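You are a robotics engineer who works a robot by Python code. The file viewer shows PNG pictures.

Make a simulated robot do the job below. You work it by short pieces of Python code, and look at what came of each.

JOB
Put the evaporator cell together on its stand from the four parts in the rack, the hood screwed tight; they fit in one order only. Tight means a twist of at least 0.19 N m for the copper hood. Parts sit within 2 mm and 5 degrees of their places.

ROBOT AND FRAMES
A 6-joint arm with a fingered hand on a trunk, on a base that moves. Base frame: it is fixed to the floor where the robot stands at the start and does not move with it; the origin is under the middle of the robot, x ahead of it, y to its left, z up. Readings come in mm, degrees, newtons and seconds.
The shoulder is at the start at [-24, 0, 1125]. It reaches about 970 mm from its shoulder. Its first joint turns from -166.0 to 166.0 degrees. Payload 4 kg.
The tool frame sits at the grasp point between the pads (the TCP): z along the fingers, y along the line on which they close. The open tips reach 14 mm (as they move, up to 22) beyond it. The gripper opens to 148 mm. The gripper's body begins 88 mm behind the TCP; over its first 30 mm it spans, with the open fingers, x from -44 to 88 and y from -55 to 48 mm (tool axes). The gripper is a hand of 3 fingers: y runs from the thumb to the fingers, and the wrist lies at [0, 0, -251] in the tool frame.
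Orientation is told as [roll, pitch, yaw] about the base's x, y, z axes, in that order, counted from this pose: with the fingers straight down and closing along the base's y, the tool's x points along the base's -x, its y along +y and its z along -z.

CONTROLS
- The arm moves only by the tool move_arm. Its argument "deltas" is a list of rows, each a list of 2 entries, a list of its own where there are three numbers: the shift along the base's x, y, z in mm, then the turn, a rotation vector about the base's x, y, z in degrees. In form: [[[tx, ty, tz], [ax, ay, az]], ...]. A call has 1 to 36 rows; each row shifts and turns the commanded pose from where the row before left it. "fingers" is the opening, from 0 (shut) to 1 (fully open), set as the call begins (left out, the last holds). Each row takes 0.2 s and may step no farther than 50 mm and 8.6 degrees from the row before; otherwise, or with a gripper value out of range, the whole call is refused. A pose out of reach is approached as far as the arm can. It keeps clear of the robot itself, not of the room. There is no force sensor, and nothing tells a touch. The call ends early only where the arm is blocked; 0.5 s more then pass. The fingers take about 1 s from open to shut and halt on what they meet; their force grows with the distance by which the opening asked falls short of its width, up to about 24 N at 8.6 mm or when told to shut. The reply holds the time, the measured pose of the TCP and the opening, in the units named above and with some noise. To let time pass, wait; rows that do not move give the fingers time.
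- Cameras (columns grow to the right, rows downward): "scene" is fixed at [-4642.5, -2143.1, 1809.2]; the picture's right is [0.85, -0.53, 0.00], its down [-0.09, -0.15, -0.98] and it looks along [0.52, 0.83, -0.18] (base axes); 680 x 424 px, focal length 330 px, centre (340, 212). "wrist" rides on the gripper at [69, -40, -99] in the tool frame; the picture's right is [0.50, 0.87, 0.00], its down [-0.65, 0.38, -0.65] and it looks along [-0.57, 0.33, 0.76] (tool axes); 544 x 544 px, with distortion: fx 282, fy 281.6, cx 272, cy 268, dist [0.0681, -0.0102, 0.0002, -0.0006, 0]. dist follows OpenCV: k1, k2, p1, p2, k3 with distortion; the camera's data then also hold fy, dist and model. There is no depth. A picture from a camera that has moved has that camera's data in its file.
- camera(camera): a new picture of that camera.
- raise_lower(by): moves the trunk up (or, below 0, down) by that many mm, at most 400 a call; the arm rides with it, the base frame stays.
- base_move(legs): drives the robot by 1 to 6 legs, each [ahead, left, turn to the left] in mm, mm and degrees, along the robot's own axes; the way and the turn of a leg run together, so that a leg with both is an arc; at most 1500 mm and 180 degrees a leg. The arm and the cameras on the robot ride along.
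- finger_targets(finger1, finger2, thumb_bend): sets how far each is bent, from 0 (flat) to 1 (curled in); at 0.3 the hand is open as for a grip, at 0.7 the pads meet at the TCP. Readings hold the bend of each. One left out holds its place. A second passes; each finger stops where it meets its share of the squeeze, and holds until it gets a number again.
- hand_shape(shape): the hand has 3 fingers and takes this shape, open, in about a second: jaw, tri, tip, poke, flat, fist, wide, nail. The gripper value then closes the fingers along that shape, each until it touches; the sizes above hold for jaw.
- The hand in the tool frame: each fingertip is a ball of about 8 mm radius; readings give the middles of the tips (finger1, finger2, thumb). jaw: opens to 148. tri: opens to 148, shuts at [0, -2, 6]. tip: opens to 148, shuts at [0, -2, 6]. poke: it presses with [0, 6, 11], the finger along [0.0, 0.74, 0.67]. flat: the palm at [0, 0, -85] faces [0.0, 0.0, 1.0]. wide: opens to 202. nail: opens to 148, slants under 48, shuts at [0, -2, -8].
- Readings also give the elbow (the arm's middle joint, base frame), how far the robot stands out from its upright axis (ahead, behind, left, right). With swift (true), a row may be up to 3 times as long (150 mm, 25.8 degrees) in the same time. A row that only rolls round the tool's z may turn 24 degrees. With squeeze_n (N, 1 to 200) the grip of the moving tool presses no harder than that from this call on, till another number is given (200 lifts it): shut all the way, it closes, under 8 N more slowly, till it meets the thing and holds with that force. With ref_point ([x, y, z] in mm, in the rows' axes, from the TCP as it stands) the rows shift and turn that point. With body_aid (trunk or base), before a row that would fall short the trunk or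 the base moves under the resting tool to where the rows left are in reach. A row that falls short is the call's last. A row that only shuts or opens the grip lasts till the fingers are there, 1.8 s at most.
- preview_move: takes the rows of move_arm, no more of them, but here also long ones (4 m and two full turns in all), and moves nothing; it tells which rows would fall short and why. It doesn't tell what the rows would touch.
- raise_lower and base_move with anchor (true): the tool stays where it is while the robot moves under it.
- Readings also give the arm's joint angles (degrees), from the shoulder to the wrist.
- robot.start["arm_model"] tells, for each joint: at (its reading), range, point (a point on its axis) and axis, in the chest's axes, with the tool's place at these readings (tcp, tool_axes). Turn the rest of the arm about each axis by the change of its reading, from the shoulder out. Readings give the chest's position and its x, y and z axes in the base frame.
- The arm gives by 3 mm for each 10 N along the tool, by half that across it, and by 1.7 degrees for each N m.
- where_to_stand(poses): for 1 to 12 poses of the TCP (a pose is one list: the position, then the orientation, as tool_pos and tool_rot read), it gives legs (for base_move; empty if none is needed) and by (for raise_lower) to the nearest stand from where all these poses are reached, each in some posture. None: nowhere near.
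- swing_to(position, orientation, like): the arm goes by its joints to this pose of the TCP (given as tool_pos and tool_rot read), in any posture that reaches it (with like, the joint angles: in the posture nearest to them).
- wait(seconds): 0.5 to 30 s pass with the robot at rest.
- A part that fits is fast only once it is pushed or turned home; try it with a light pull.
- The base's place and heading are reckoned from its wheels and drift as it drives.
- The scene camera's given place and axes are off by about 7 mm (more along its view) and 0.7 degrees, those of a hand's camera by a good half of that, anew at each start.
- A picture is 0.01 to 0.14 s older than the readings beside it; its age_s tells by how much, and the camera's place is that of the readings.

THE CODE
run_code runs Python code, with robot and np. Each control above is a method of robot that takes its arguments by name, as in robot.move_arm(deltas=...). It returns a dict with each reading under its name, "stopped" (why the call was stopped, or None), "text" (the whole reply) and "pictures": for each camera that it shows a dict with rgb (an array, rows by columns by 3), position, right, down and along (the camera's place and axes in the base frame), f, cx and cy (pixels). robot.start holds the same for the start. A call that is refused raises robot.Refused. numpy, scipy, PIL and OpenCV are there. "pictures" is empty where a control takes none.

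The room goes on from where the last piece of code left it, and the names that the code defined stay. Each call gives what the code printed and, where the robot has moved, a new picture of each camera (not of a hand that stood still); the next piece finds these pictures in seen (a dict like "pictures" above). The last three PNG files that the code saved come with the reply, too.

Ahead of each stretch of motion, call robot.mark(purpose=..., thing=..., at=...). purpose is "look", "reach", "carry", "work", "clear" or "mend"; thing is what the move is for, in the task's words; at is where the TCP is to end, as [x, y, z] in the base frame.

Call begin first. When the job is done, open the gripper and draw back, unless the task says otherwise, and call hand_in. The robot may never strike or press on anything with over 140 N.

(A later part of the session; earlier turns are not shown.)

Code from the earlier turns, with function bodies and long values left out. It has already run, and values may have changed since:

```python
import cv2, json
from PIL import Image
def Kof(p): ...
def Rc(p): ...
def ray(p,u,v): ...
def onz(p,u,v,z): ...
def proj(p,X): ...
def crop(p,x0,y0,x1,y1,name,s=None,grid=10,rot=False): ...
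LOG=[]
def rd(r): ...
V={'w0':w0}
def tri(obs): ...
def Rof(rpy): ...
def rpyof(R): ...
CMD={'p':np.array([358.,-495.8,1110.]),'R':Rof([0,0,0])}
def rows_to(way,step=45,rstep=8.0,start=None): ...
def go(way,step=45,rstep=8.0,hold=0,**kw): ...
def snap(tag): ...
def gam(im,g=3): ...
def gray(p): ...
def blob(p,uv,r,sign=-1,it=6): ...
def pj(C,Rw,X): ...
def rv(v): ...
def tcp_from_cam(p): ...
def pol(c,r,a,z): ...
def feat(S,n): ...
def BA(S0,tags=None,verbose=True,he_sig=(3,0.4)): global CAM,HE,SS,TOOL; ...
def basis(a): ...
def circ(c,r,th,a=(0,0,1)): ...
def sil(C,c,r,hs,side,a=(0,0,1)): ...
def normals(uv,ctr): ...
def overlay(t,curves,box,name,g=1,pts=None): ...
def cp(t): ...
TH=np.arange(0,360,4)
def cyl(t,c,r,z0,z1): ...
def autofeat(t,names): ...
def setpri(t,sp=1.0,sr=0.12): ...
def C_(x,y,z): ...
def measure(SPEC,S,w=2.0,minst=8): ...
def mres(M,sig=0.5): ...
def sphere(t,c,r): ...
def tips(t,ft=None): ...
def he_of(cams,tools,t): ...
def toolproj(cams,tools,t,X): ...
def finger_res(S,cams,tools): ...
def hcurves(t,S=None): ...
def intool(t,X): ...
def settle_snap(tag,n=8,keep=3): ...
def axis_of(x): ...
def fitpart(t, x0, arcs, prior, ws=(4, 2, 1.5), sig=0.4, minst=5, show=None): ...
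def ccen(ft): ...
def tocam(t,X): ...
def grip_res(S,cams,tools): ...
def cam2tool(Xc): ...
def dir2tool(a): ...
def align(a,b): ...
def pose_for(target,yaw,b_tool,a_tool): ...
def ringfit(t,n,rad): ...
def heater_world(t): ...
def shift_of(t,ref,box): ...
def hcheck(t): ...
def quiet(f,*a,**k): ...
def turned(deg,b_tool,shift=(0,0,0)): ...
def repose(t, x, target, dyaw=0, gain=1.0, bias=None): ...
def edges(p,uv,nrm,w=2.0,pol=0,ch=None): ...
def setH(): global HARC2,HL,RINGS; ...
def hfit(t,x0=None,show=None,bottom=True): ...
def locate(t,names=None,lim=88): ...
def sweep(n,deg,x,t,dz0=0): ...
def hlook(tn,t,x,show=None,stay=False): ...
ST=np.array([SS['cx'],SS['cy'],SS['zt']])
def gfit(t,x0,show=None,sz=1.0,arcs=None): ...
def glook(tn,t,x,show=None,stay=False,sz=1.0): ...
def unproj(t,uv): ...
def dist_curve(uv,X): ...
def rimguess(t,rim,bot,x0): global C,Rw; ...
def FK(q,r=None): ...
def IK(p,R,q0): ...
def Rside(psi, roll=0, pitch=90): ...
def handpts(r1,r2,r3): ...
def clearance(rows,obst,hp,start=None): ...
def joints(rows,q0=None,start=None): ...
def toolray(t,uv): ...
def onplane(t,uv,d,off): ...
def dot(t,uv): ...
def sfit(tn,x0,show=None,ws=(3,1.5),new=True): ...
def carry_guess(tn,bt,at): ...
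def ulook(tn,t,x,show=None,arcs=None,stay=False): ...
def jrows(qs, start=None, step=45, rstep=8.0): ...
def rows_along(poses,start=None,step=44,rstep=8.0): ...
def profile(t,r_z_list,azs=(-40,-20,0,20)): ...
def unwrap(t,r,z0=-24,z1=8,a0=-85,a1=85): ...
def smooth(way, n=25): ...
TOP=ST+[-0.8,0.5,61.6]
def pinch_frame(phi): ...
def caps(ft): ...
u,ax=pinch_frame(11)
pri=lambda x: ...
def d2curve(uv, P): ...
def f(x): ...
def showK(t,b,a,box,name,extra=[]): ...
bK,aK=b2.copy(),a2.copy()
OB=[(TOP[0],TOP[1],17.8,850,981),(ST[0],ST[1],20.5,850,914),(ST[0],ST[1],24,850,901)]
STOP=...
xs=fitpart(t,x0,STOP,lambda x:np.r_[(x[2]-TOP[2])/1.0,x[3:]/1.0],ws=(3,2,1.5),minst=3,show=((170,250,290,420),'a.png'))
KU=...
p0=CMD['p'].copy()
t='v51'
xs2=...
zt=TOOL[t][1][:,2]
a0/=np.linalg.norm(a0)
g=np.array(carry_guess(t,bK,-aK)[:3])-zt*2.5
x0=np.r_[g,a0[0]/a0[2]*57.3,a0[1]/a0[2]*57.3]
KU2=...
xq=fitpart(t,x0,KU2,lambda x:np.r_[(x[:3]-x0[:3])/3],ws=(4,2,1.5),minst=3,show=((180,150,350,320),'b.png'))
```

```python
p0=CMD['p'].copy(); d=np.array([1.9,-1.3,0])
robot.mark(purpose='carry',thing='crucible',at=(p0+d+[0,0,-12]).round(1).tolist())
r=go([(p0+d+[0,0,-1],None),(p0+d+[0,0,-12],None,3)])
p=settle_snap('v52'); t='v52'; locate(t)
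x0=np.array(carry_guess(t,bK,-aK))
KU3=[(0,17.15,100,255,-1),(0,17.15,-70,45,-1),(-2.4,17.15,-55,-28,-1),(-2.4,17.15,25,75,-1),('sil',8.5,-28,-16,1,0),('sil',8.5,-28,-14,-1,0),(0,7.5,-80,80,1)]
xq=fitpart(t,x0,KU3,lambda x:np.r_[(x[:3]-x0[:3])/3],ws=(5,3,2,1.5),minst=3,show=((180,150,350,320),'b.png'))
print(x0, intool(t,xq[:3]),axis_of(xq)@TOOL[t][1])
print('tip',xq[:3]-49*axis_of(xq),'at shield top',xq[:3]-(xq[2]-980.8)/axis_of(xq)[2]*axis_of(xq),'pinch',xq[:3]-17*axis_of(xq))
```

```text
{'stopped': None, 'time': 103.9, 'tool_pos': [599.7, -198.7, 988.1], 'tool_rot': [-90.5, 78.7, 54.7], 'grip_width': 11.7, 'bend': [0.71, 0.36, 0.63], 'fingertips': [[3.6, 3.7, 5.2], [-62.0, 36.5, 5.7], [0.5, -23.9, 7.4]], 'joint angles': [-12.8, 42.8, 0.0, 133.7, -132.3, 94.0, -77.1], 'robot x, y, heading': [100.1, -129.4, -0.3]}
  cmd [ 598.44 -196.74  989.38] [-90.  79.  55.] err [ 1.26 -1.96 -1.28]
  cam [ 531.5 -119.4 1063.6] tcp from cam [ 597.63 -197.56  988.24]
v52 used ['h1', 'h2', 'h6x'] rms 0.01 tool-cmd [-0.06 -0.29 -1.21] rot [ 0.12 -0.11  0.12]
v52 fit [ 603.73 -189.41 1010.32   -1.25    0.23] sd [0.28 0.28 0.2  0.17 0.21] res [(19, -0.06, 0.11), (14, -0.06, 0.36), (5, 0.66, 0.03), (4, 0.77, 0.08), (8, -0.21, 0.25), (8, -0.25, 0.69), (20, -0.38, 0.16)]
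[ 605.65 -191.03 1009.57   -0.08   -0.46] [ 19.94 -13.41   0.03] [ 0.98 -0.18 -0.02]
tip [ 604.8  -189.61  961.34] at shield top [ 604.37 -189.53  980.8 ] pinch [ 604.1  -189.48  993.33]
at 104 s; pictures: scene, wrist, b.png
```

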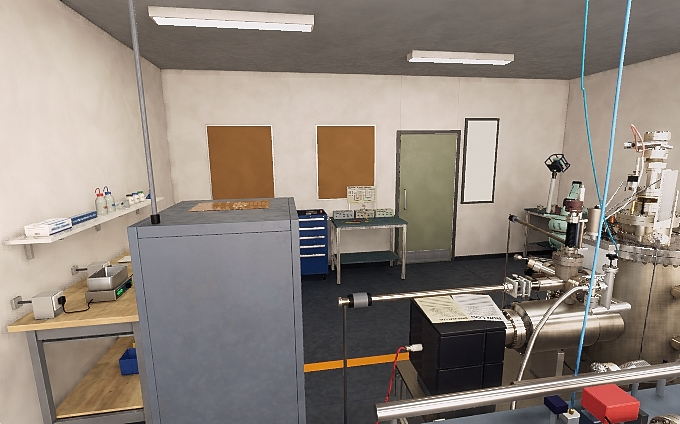

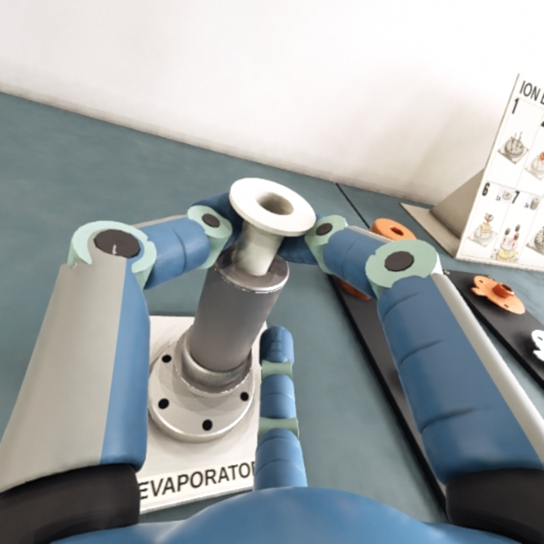

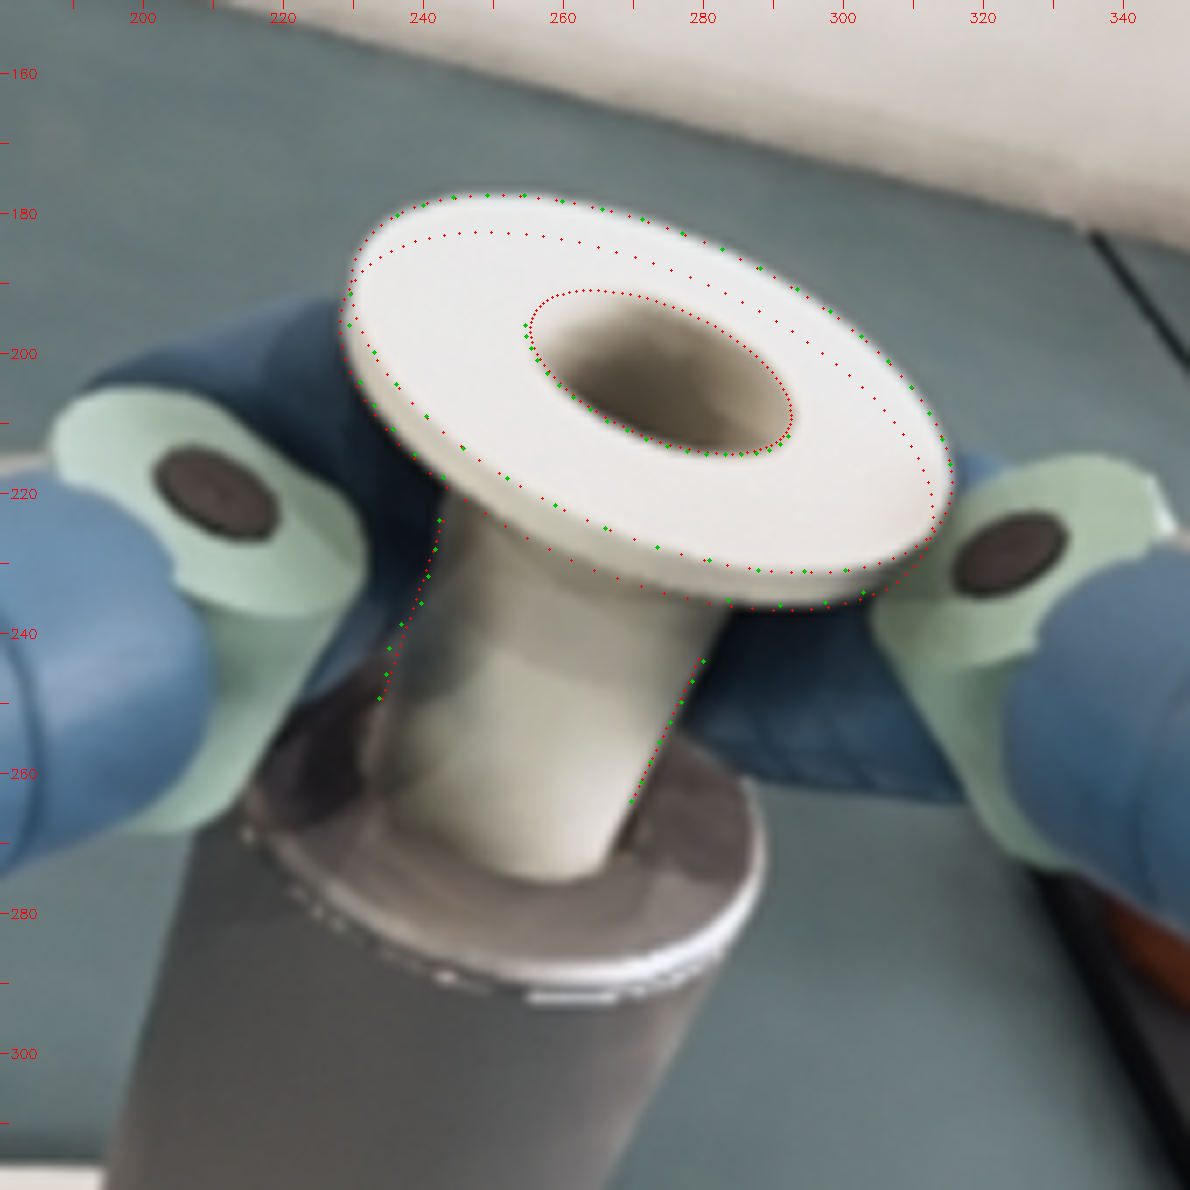

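```python
p0=CMD['p'].copy(); zt=CMD['R'][:,2]; uf=CMD['R']@u
robot.mark(purpose='clear',thing='crucible',at=(p0-zt*42+uf*2).round(1).tolist())
r=robot.finger_targets(thumb_bend=0.60); LOG.append(r); rd(r)
r=go([(p0+uf*2-zt*2,None),(p0+uf*2.5-zt*26,None,4),(p0+uf*2.5-zt*42,None,8)])
p=settle_snap('v53'); t='v53'; locate(t)
showK(t,intool(t,TOP+[0,0,2.5]),np.array([0,0,-1])@TOOL[t][1],(170,130,370,330),'a.png')
```

```text
{'stopped': None, 'time': 105.2, 'tool_pos': [599.7, -198.7, 988.1], 'tool_rot': [-90.3, 78.8, 54.8], 'grip_width': 17.2, 'bend': [0.72, 0.36, 0.6], 'fingertips': [[1.4, 3.5, 3.1], [-62.0, 36.5, 5.7], [-0.1, -28.7, 6.9]], 'joint angles': [-12.8, 42.8, 0.0, 133.7, -132.3, 93.9, -77.1], 'robot x, y, heading': [100.1, -129.4, -0.3]}
{'stopped': None, 'time': 107.7, 'tool_pos': [562.8, -174.7, 987.5], 'tool_rot': [-90.3, 78.8, 54.8], 'grip_width': 14.3, 'bend': [0.72, 0.36, 0.6], 'fingertips': [[4.1, 1.4, 3.0], [-62.0, 36.5, 5.7], [0.0, -27.5, 6.7]], 'joint angles': [-18.3, 43.1, 0.0, 138.4, -126.4, 97.2, -73.2], 'robot x, y, heading': [100.1, -129.4, -0.3]}
  cmd [ 562.61 -174.7   989.38] [-90.  79.  55.] err [ 0.19 -0.   -1.88]
  cam [ 494.3  -97.6 1061.6] tcp from cam [ 560.43 -175.76  986.24]
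v53 used ['h1', 'h2', 'h6x'] rms 0.02 tool-cmd [-0.8   0.64 -2.32] rot [ 0.14 -0.12  0.07]
at 108 s; pictures: scene, wrist, a.png
```

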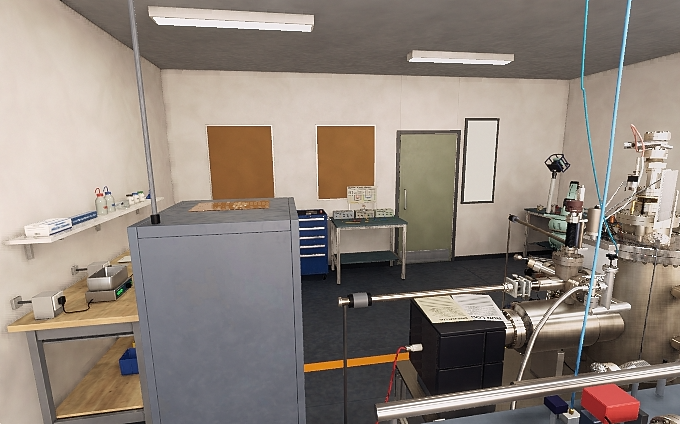

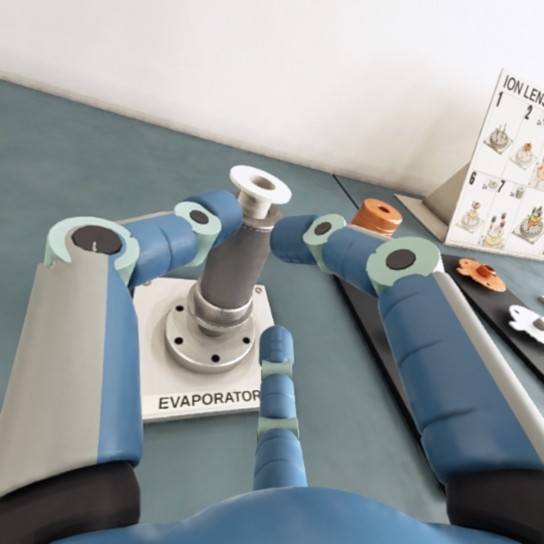

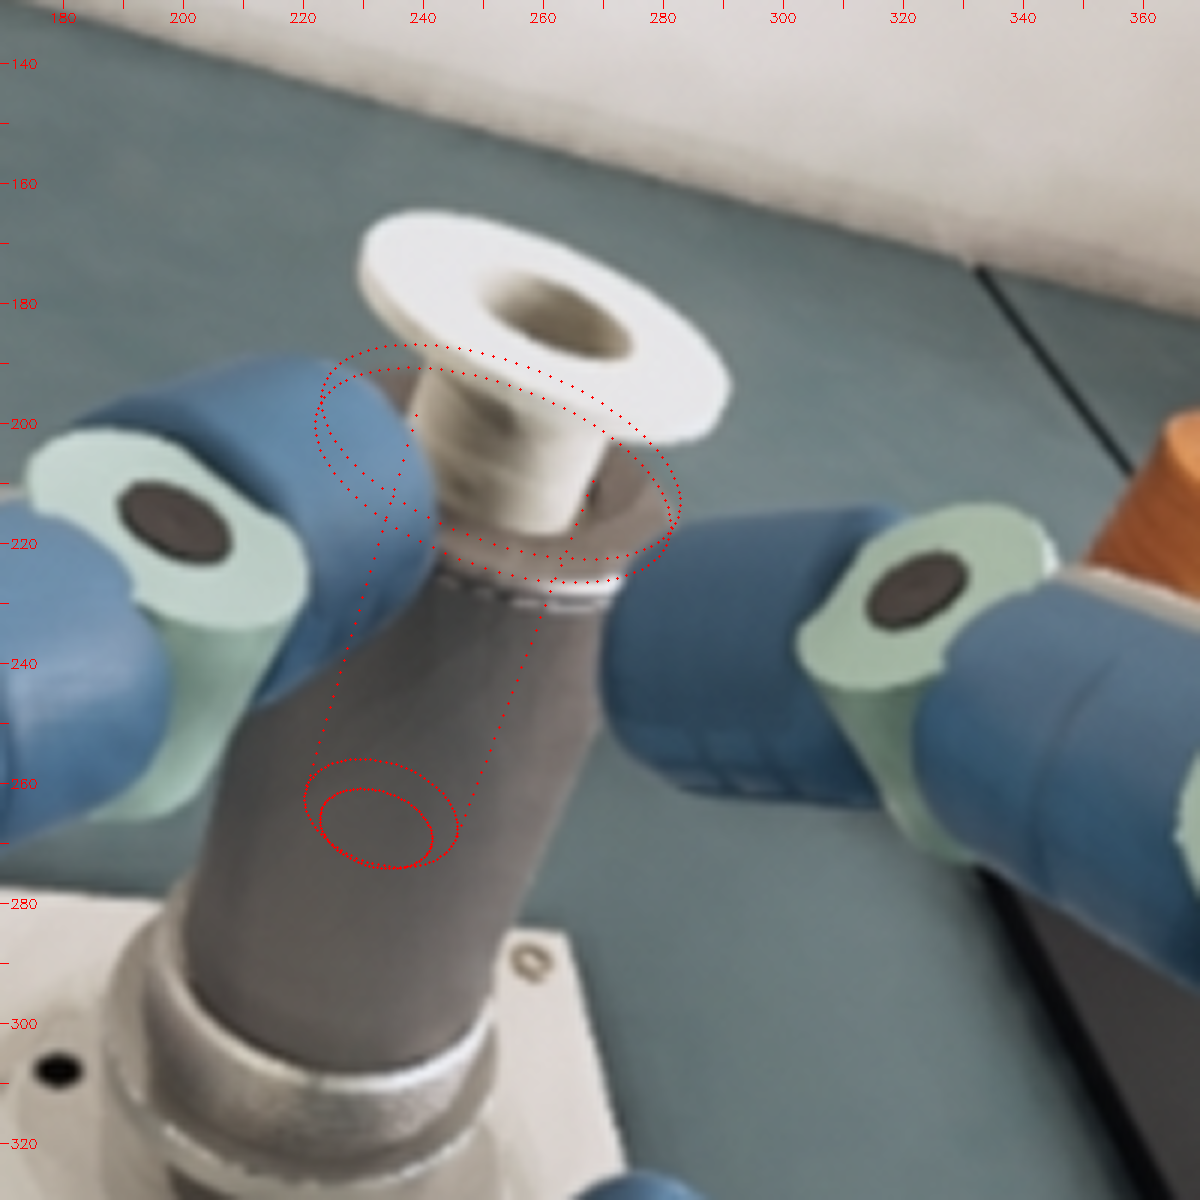

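```python
p=settle_snap('v54'); t='v54'; locate(t)
x0=np.r_[TOP+[0,0,16],0,0]
KU4=[(0,17.15,90,270,-1),(0,17.15,20,90,-1),(-2.4,17.15,-75,-35,-1),('sil',8.5,-14,-9,1,-1),('sil',8.5,-14,-9,-1,-1),(0,7.5,-80,80,1)]
xq=fitpart(t,x0,KU4,lambda x:np.r_[(x[:3]-x0[:3])/4],ws=(5,3,2,1.5),minst=3,show=((200,140,320,260),'b.png'))
print('tip',xq[:3]-49*axis_of(xq),'at shield top',xq[:3]-(xq[2]-980.8)/axis_of(xq)[2]*axis_of(xq))
xs3=fitpart(t,xs,[(-1.7,17.7,-15,40,0),('sil',17.7,-50,-30,1,0),('sil',17.7,-55,-30,-1,0),(-66,17.7,-60,60,1)],lambda x:np.r_[(x[2]-xs[2])/1,x[3:]/1.0,(x[:2]-xs[:2])/1],ws=(3,2,1.5),minst=3,show=((170,150,310,340),'a.png'))
print(np.abs(V['v54']['rgb'].astype(float)-V['v53']['rgb'])[160:220,225:295].mean())
```

```text
cam [ 494.3  -97.6 1061.6] tcp from cam [ 560.43 -175.76  986.24]
v54 used ['h1', 'h2', 'h6x'] rms 0.02 tool-cmd [-0.8   0.64 -2.32] rot [ 0.13 -0.12  0.07]
v54 fit [ 604.51 -190.63  995.97   -0.19   -4.7 ] sd [0.58 0.51 0.34 0.28 0.29] res [(22, 0.08, 0.23), (8, -0.45, 0.9), (5, 0.35, 0.12), (8, -0.52, 0.05), (8, -0.72, 0.09), (20, 0.13, 0.36)]
tip [ 604.68 -186.63  947.14] at shield top [ 604.56 -189.39  980.8 ]
v54 fit [ 603.55 -189.78  981.13    1.58   -1.63] sd [0.49 0.55 0.5  0.28 0.4 ] res [(5, 0.03, 0.05), (8, -0.17, 0.46), (6, 0.18, 0.62), (15, -0.02, 0.18)]
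5.005873015873016
at 108 s; pictures: b.png, a.png
```

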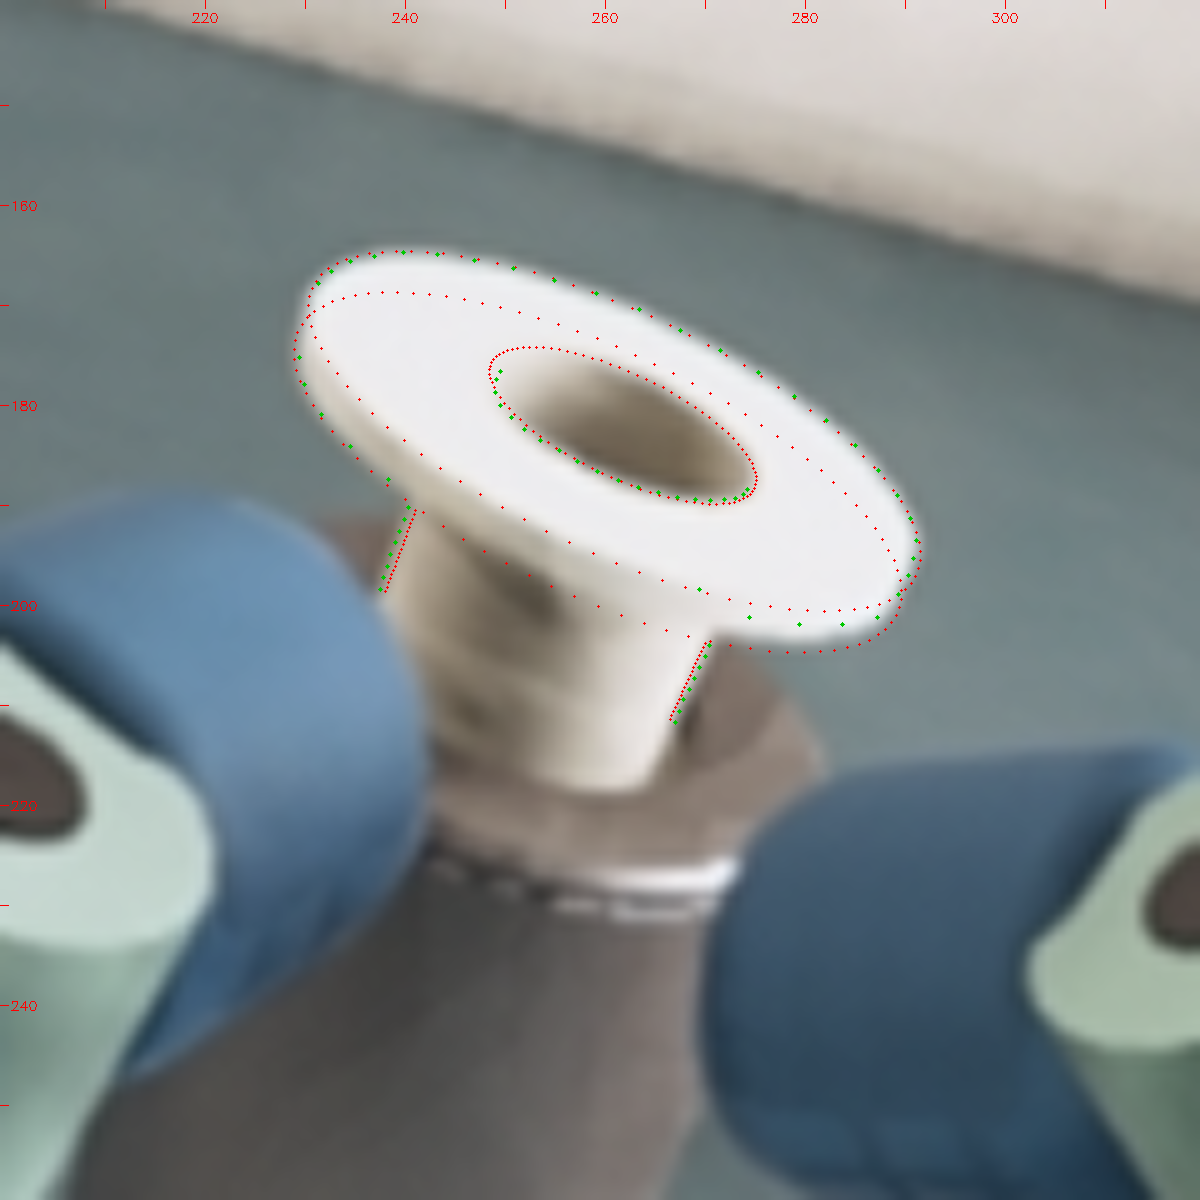

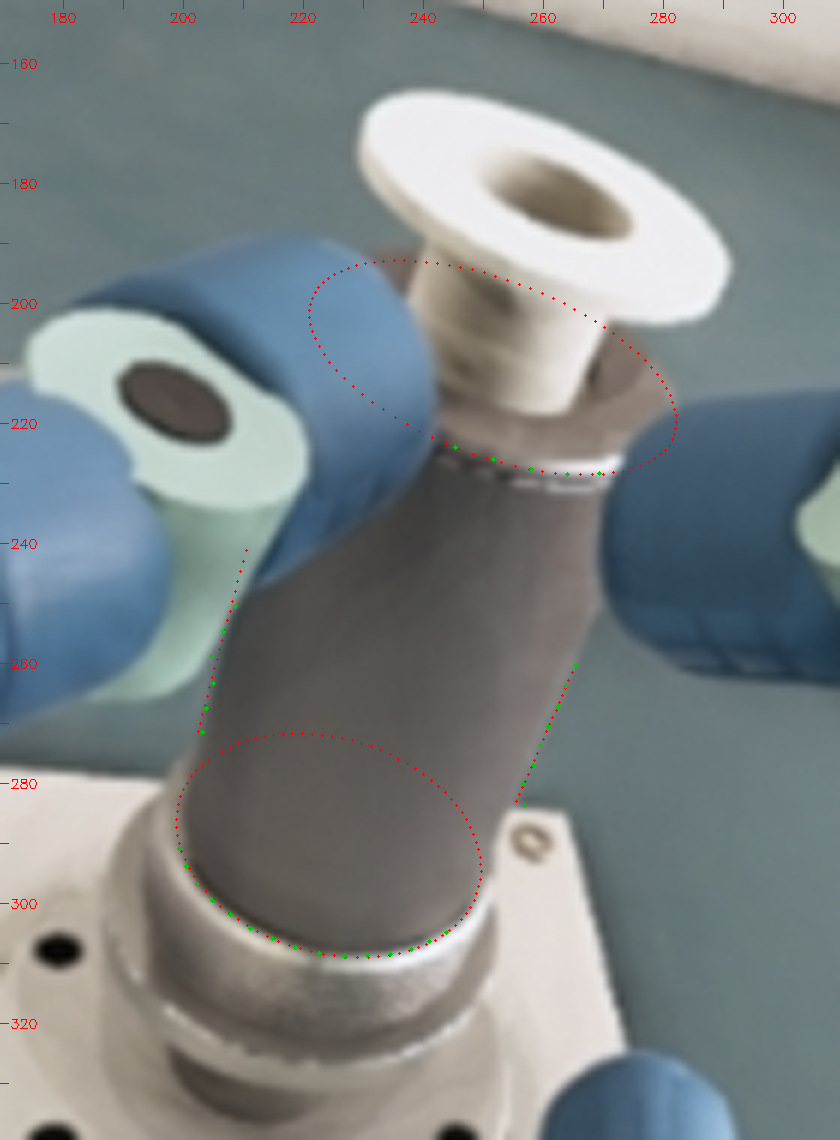

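```python
KU4=[(0,17.15,95,265,-1),(-2.2,17.15,25,85,-1),(-2.2,17.15,-85,-35,-1),('sil',8.7,-14,-9,1,-1),('sil',8.7,-14,-9,-1,-1),(0,7.4,-80,80,1)]
xq=fitpart(t,xq,KU4,lambda x:np.r_[(x[:2]-TOP[:2])/4],ws=(3,2,1.5),minst=3,show=((200,140,320,260),'b.png'))
print('tip',xq[:3]-49*axis_of(xq),'at shield top',xq[:3]-(xq[2]-980.8)/axis_of(xq)[2]*axis_of(xq))
for k in V:
    if k in CAM:
        C,Rw=CAM[k]; d=ST+[0,0,58]-C; uv=pj(C,Rw,ST+[0,0,58])[0]
        print(k,V[k]['r']['time'] if V[k].get('r') else None,C.round(0),'elev',np.degrees(np.arcsin(-d[2]/np.linalg.norm(d))).round(0),'dist',np.linalg.norm(d).round(0),uv.round(0))
```

```text
v54 fit [ 605.42 -191.25  995.52    0.12   -4.14] sd [0.47 0.42 0.27 0.25 0.26] res [(21, 0.01, 0.1), (7, 0.23, 0.4), (6, 0.23, 0.11), (8, -0.3, 0.06), (8, -0.45, 0.06), (20, -0.04, 0.31)]
tip [ 605.31 -187.72  946.65] at shield top [ 605.38 -190.19  980.8 ]
w0 None [ 195. -407. 1211.] elev 27.0 dist 519.0 [260. 386.]
Traceback (most recent call last):
  File "code106", line 7, in <module>
    print(k,V[k]['r']['time'] if V[k].get('r') else None,C.round(0),'elev',np.degrees(np.arcsin(-d[2]/np.linalg.norm(d))).round(0),'dist',np.linalg.norm(d).round(0),uv.round(0))
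            ~~~~~~~~~^^^^^^^^
KeyError: 'time'
at 108 s; pictures: b.png
```

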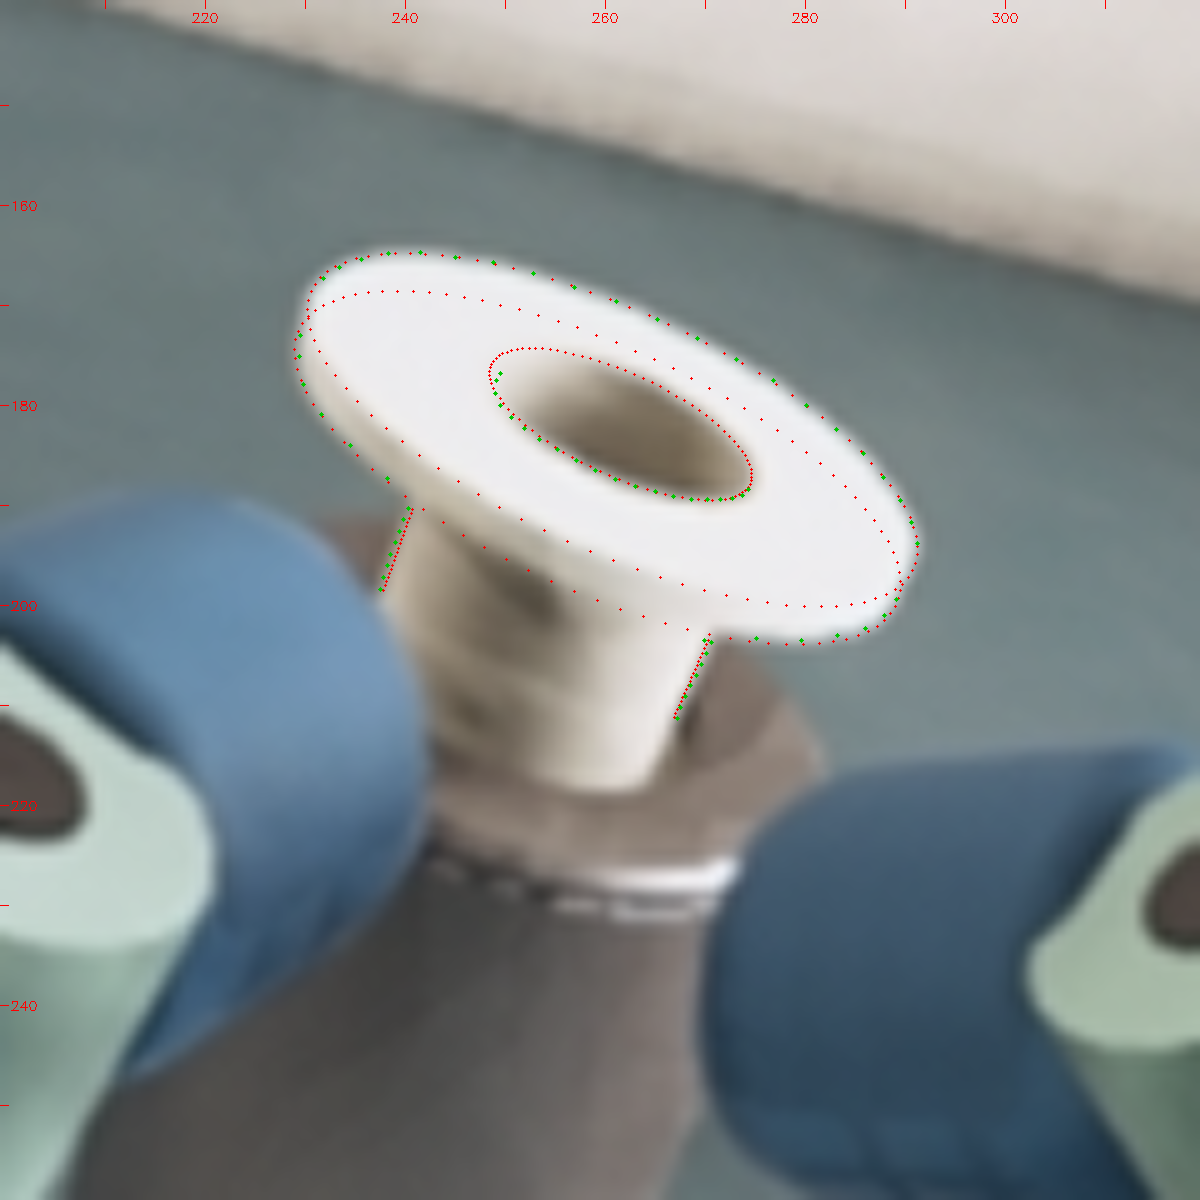

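```python
for k in V:
    if k in CAM:
        C,Rw=CAM[k]; d=ST+[0,0,58]-C; uv=pj(C,Rw,ST+[0,0,58])[0]
        print(k,(V[k].get('r') or {}).get('time'),C.round(0),'elev',np.degrees(np.arcsin(-d[2]/np.linalg.norm(d))).round(0),'dist',np.linalg.norm(d).round(0),uv.round(0))
```

```text
w0 None [ 195. -407. 1211.] elev 27.0 dist 519.0 [260. 386.]
v1 None [ 294. -536. 1208.] elev 26.0 dist 520.0 [358. 380.]
v2 3.3 [ 381. -411. 1083.] elev 19.0 dist 332.0 [352. 434.]
v3 4.9 [ 582. -273. 1058.] elev 43.0 dist 118.0 [287. 297.]
v4 6.6 [ 457. -420. 1059.] elev 17.0 dist 285.0 [386. 442.]
v5 7.8 [ 457. -421. 1012.] elev 7.0 dist 276.0 [410. 527.]
v6 9.5 [ 458. -422. 1011.] elev 7.0 dist 277.0 [412. 527.]
v7 11.0 [ 458. -424. 1087.] elev 22.0 dist 297.0 [378. 407.]
v8 13.1 [ 567. -253. 1078.] elev 54.0 dist 125.0 [282. 252.]
v9 14.3 [ 566. -253. 1071.] elev 52.0 dist 120.0 [279. 261.]
sw1 16.1 [ 549. -238. 1071.] elev 52.0 dist 119.0 [281. 261.]
sw3 17.8 [ 536. -220. 1071.] elev 51.0 dist 120.0 [282. 263.]
v10 20.1 [ 532. -210. 1074.] elev 52.0 dist 123.0 [284. 260.]
v11 22.0 [ 542. -149. 1073.] elev 52.0 dist 121.0 [284. 258.]
v12 23.1 [ 549. -145. 1073.] elev 54.0 dist 120.0 [279. 260.]
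v17 31.4 [ 553. -325. 1060.] elev 30.0 dist 167.0 [ 256905. -433540.]
v18 32.9 [ 552. -323. 1005.] elev 11.0 dist 145.0 [-184.  831.]
v19 37.6 [ 564. -126. 1136.] elev 65.0 dist 176.0 [275. 188.]
v20 39.6 [ 563. -126. 1072.] elev 51.0 dist 122.0 [282. 255.]
v21 41.0 [ 563. -125. 1074.] elev 52.0 dist 123.0 [280. 254.]
v22 42.2 [ 564. -125. 1073.] elev 51.0 dist 122.0 [280. 256.]
v23 43.9 [ 563. -126. 1066.] elev 49.0 dist 117.0 [281. 265.]
v24 44.9 [ 563. -126. 1066.] elev 49.0 dist 117.0 [282. 266.]
v25 46.2 [ 561. -123. 1066.] elev 48.0 dist 119.0 [282. 272.]
v26 48.0 [ 559. -119. 1069.] elev 47.0 dist 124.0 [281. 275.]
v27 49.3 [ 557. -116. 1070.] elev 47.0 dist 128.0 [281. 278.]
v28 50.4 [ 557. -117. 1074.] elev 48.0 dist 130.0 [282. 271.]
v29 52.5 [ 560. -119. 1070.] elev 48.0 dist 125.0 [279. 272.]
v30 53.6 [ 564. -126. 1072.] elev 52.0 dist 121.0 [279. 255.]
v31 57.8 [ 473. -123.  944.] elev -13.0 dist 151.0 [273. 127.]
v32 60.5 [ 510. -151.  943.] elev -19.0 dist 108.0 [276. 171.]
v33 62.9 [ 509. -151.  943.] elev -19.0 dist 108.0 [276. 170.]
v34 64.2 [ 509. -149.  972.] elev -3.0 dist 103.0 [325.  81.]
v35 67.7 [ 537. -113. 1089.] elev 47.0 dist 152.0 [212. 294.]
v36 68.7 [ 538. -113. 1069.] elev 42.0 dist 137.0 [228. 271.]
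v37 70.2 [ 536. -114. 1028.] elev 26.0 dist 114.0 [266. 199.]
v38 71.7 [ 536. -114. 1019.] elev 22.0 dist 111.0 [278. 182.]
v39 72.8 [ 536. -114. 1020.] elev 23.0 dist 111.0 [274. 182.]
v40 78.3 [ 388. -375. 1034.] elev 11.0 dist 290.0 [404. 487.]
v41 79.6 [ 388. -376.  994.] elev 3.0 dist 286.0 [429. 569.]
v42 83.8 [ 528. -187. 1127.] elev 63.0 dist 169.0 [276. 198.]
v43 86.1 [ 528. -186. 1116.] elev 61.0 dist 159.0 [274. 206.]
v44 91.3 [ 474. -118.  933.] elev -17.0 dist 155.0 [266. 143.]
v45 92.6 [ 515. -143.  932.] elev -24.0 dist 110.0 [263. 186.]
v46 92.6 [ 515. -143.  932.] elev -24.0 dist 110.0 [263. 186.]
v47 93.9 [ 515. -143.  932.] elev -24.0 dist 110.0 [263. 186.]
v48 94.9 [ 515. -143.  932.] elev -24.0 dist 110.0 [263. 186.]
v49 95.8 [ 515. -143.  948.] elev -16.0 dist 105.0 [278. 142.]
v50 101.5 [ 532. -117. 1087.] elev 47.0 dist 150.0 [234. 300.]
v51 102.6 [ 532. -117. 1071.] elev 42.0 dist 139.0 [242. 278.]
v52 103.9 [ 534. -119. 1059.] elev 39.0 dist 129.0 [250. 264.]
v53 107.7 [ 498.  -96. 1058.] elev 30.0 dist 163.0 [251. 212.]
v54 107.7 [ 498.  -96. 1058.] elev 30.0 dist 163.0 [251. 212.]
at 108 s; pictures: none, as the robot has not moved
```

```python
def cr(k,X,half,s,g=1):
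    uv=pj(*CAM[k],np.array(X))[0]; x0,y0=int(uv[0]-half),int(uv[1]-half)
    return cv2.resize(np.ascontiguousarray(gam(V[k]['rgb'],g)[y0:y0+2*half,x0:x0+2*half]),(s,s),interpolation=cv2.INTER_CUBIC)
im=np.vstack([np.hstack([cr('v3',ST+[0,0,5],50,600),cr('v19',ST+[0,0,40],50,600)]),np.hstack([cr('v12',ST+[0,0,35],75,600),cr('v5',[518.6,-371.1,890],85,600)])])
Image.fromarray(im).save('a.png')
```

```text
at 108 s; pictures: a.png
```

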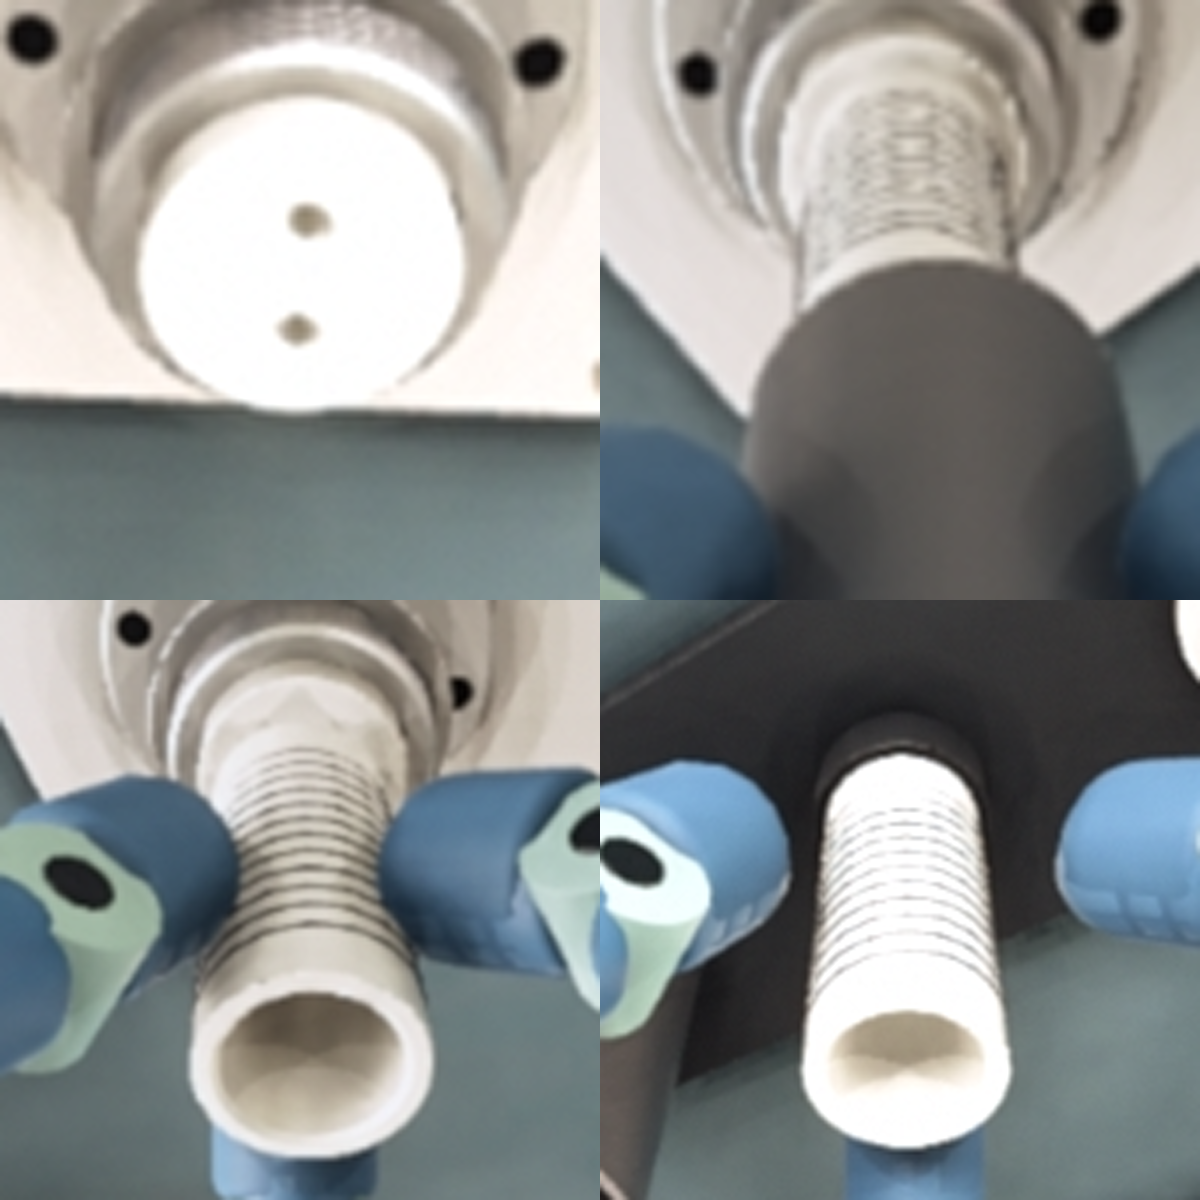

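```python
ft=np.array(LOG[-1]['fingertips']); c=caps(ft); Wc=TOOL[t][0]+c@TOOL[t][1].T; print(Wc)
p0=CMD['p'].copy()
dz=(xq[2]+1.5+10.5+3)-Wc[[0,2],2].min(); print('rise',dz)
p1=p0+zt*40+[0,0,dz]
print(Wc+(p1-p0)-xq[:3])
way=[(p0+zt*4+[0,0,dz*0.6],None),(p0+zt*14+[0,0,dz+1],None),(p1+[0,0,0.5],None,14),(p1+[0,0,-9],None,2.4)]
rows,_,_=rows_to(way); print(clearance(rows,OB,handpts(5,72,27.5)[7:14]).round(0).T)
robot.mark(purpose='mend',thing='crucible',at=(p1+[0,0,-9]).round(1).tolist())
r=go(way)
p=settle_snap('v55'); t='v55'; locate(t)
showK(t,intool(t,TOP+[0,0,2.5]),np.array([0,0,-1])@TOOL[t][1],(170,170,370,370),'a.png')
```

```text
[[ 560.84 -178.05  992.7 ]
 [ 551.19 -196.64  916.8 ]
 [ 582.91 -152.91  992.89]]
rise 17.820491554433715
[[-11.81  -9.74  15.  ]
 [-21.46 -28.34 -60.9 ]
 [ 10.26  15.4   15.19]]
[[21. 15.  9.  8.  8.  8.  8.  8.]
 [23. 23. 19. 15. 13. 12. 11. 10.]
 [28. 31. 26. 21. 20. 18. 16. 15.]
 [49. 57. 57. 56. 54. 52. 49. 47.]]
{'stopped': None, 'time': 109.8, 'tool_pos': [596.3, -197.6, 998.1], 'tool_rot': [-90.4, 78.8, 54.7], 'grip_width': 14.2, 'bend': [0.72, 0.36, 0.6], 'fingertips': [[4.1, 1.4, 3.0], [-62.0, 36.5, 5.7], [0.0, -27.5, 6.7]], 'joint angles': [-12.9, 41.3, 0.0, 134.8, -132.2, 93.7, -77.4], 'robot x, y, heading': [100.1, -129.4, -0.3]}
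  cmd [ 595.37 -197.64  998.2 ] [-90.  79.  55.] err [ 0.93  0.04 -0.1 ]
  cam [ 528.  -120.6 1071.3] tcp from cam [ 594.13 -198.76  995.94]
v55 used ['h1', 'h2', 'h6x'] rms 0.02 tool-cmd [-0.23  0.42 -1.84] rot [ 0.06 -0.14  0.04]
at 110 s; pictures: scene, wrist, a.png
```

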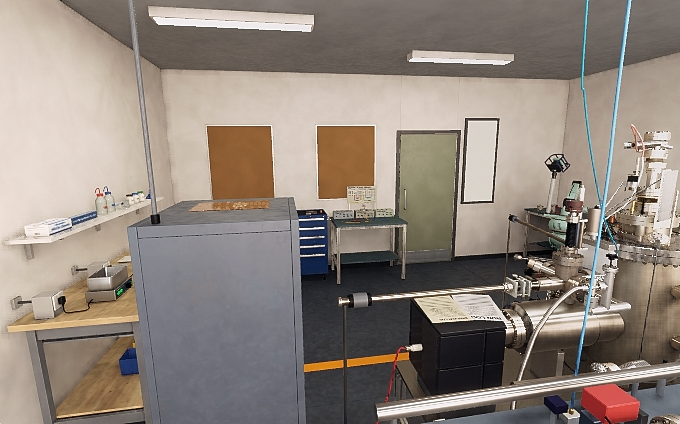

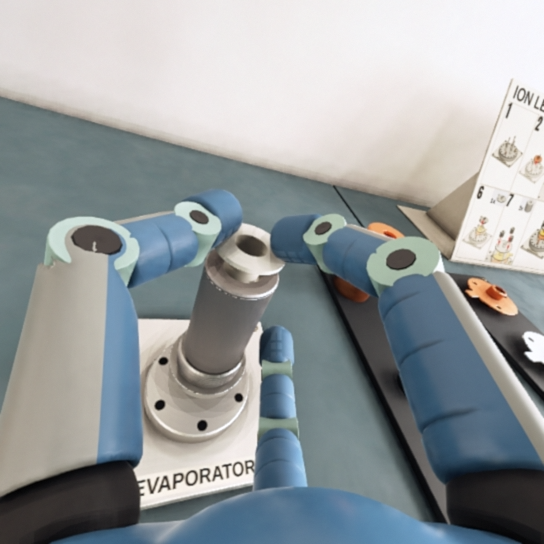

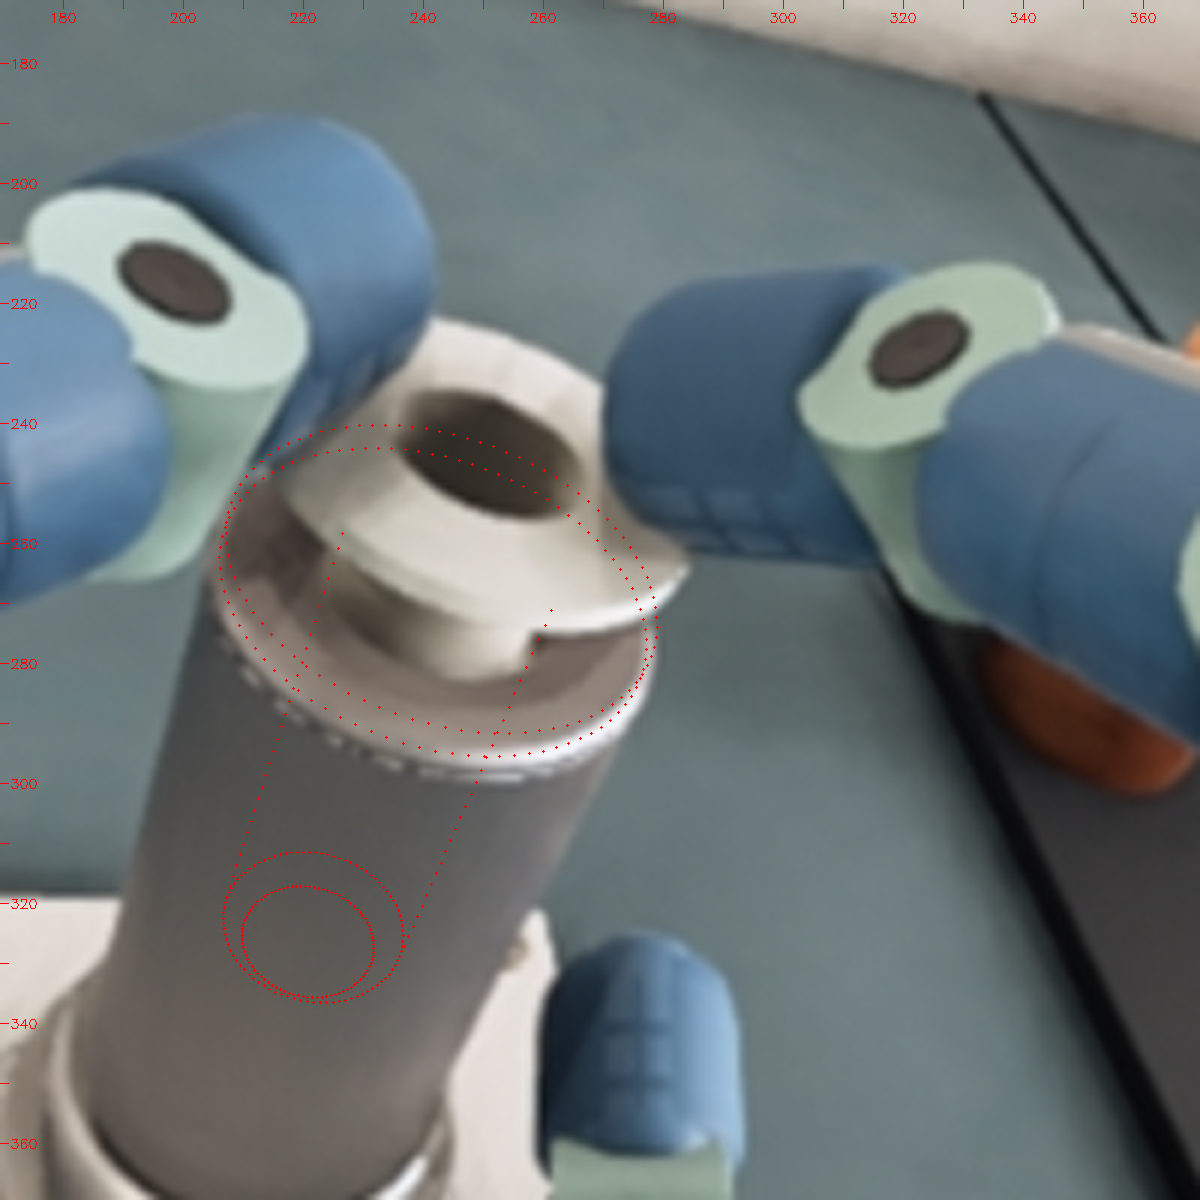

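```python
KU5=[(0,17.15,150,200,-1),(-2.2,17.15,15,65,-1),(-2.2,17.15,-70,-35,-1),(0,7.4,-170,170,1),('sil',8.6,-13,-11,-1,-1)]
x0=xq.copy(); x0[2]-=2
xq2=fitpart(t,x0,KU5,lambda x:np.r_[(x[:2]-TOP[:2])/3],ws=(4,2,1.5),minst=3,show=((190,200,310,320),'b.png'))
Wc=TOOL[t][0]+c@TOOL[t][1].T; print(Wc-xq2[:3])
print('tip',xq2[:3]-49*axis_of(xq2),'at shield top',xq2[:3]-(xq2[2]-980.8)/axis_of(xq2)[2]*axis_of(xq2))
xs3=fitpart(t,xs,[(-1.7,17.7,-80,80,0),('sil',17.7,-50,-6,1,0),('sil',17.7,-55,-6,-1,0),(-66,17.7,-60,60,1)],lambda x:np.r_[(x[2]-xs[2])/1,x[3:]/1.0,(x[:2]-xs[:2])/1],ws=(3,2,1.5),minst=3,show=((150,210,320,400),'a.png'))
```

```text
v55 fit [ 607.1  -192.79  991.11   -0.08   -1.56] sd [0.48 0.49 0.5  0.52 0.45] res [(5, 0.19, 0.23), (6, 0.2, 0.42), (2, 0.4, 0.05), (42, -0.23, 0.36), (4, 0.48, 0.21)]
[[-12.92  -8.41  10.88]
 [-22.57 -27.1  -64.99]
 [  9.16  16.72  11.04]]
tip [ 607.17 -191.46  942.13] at shield top [ 607.12 -192.51  980.8 ]
v55 fit [ 603.93 -189.81  981.03    1.2    -1.44] sd [0.28 0.27 0.45 0.15 0.15] res [(19, -0.12, 0.37), (8, 0.18, 0.34), (8, 0.33, 0.48), (15, -0.11, 0.28)]
at 110 s; pictures: b.png, a.png
```

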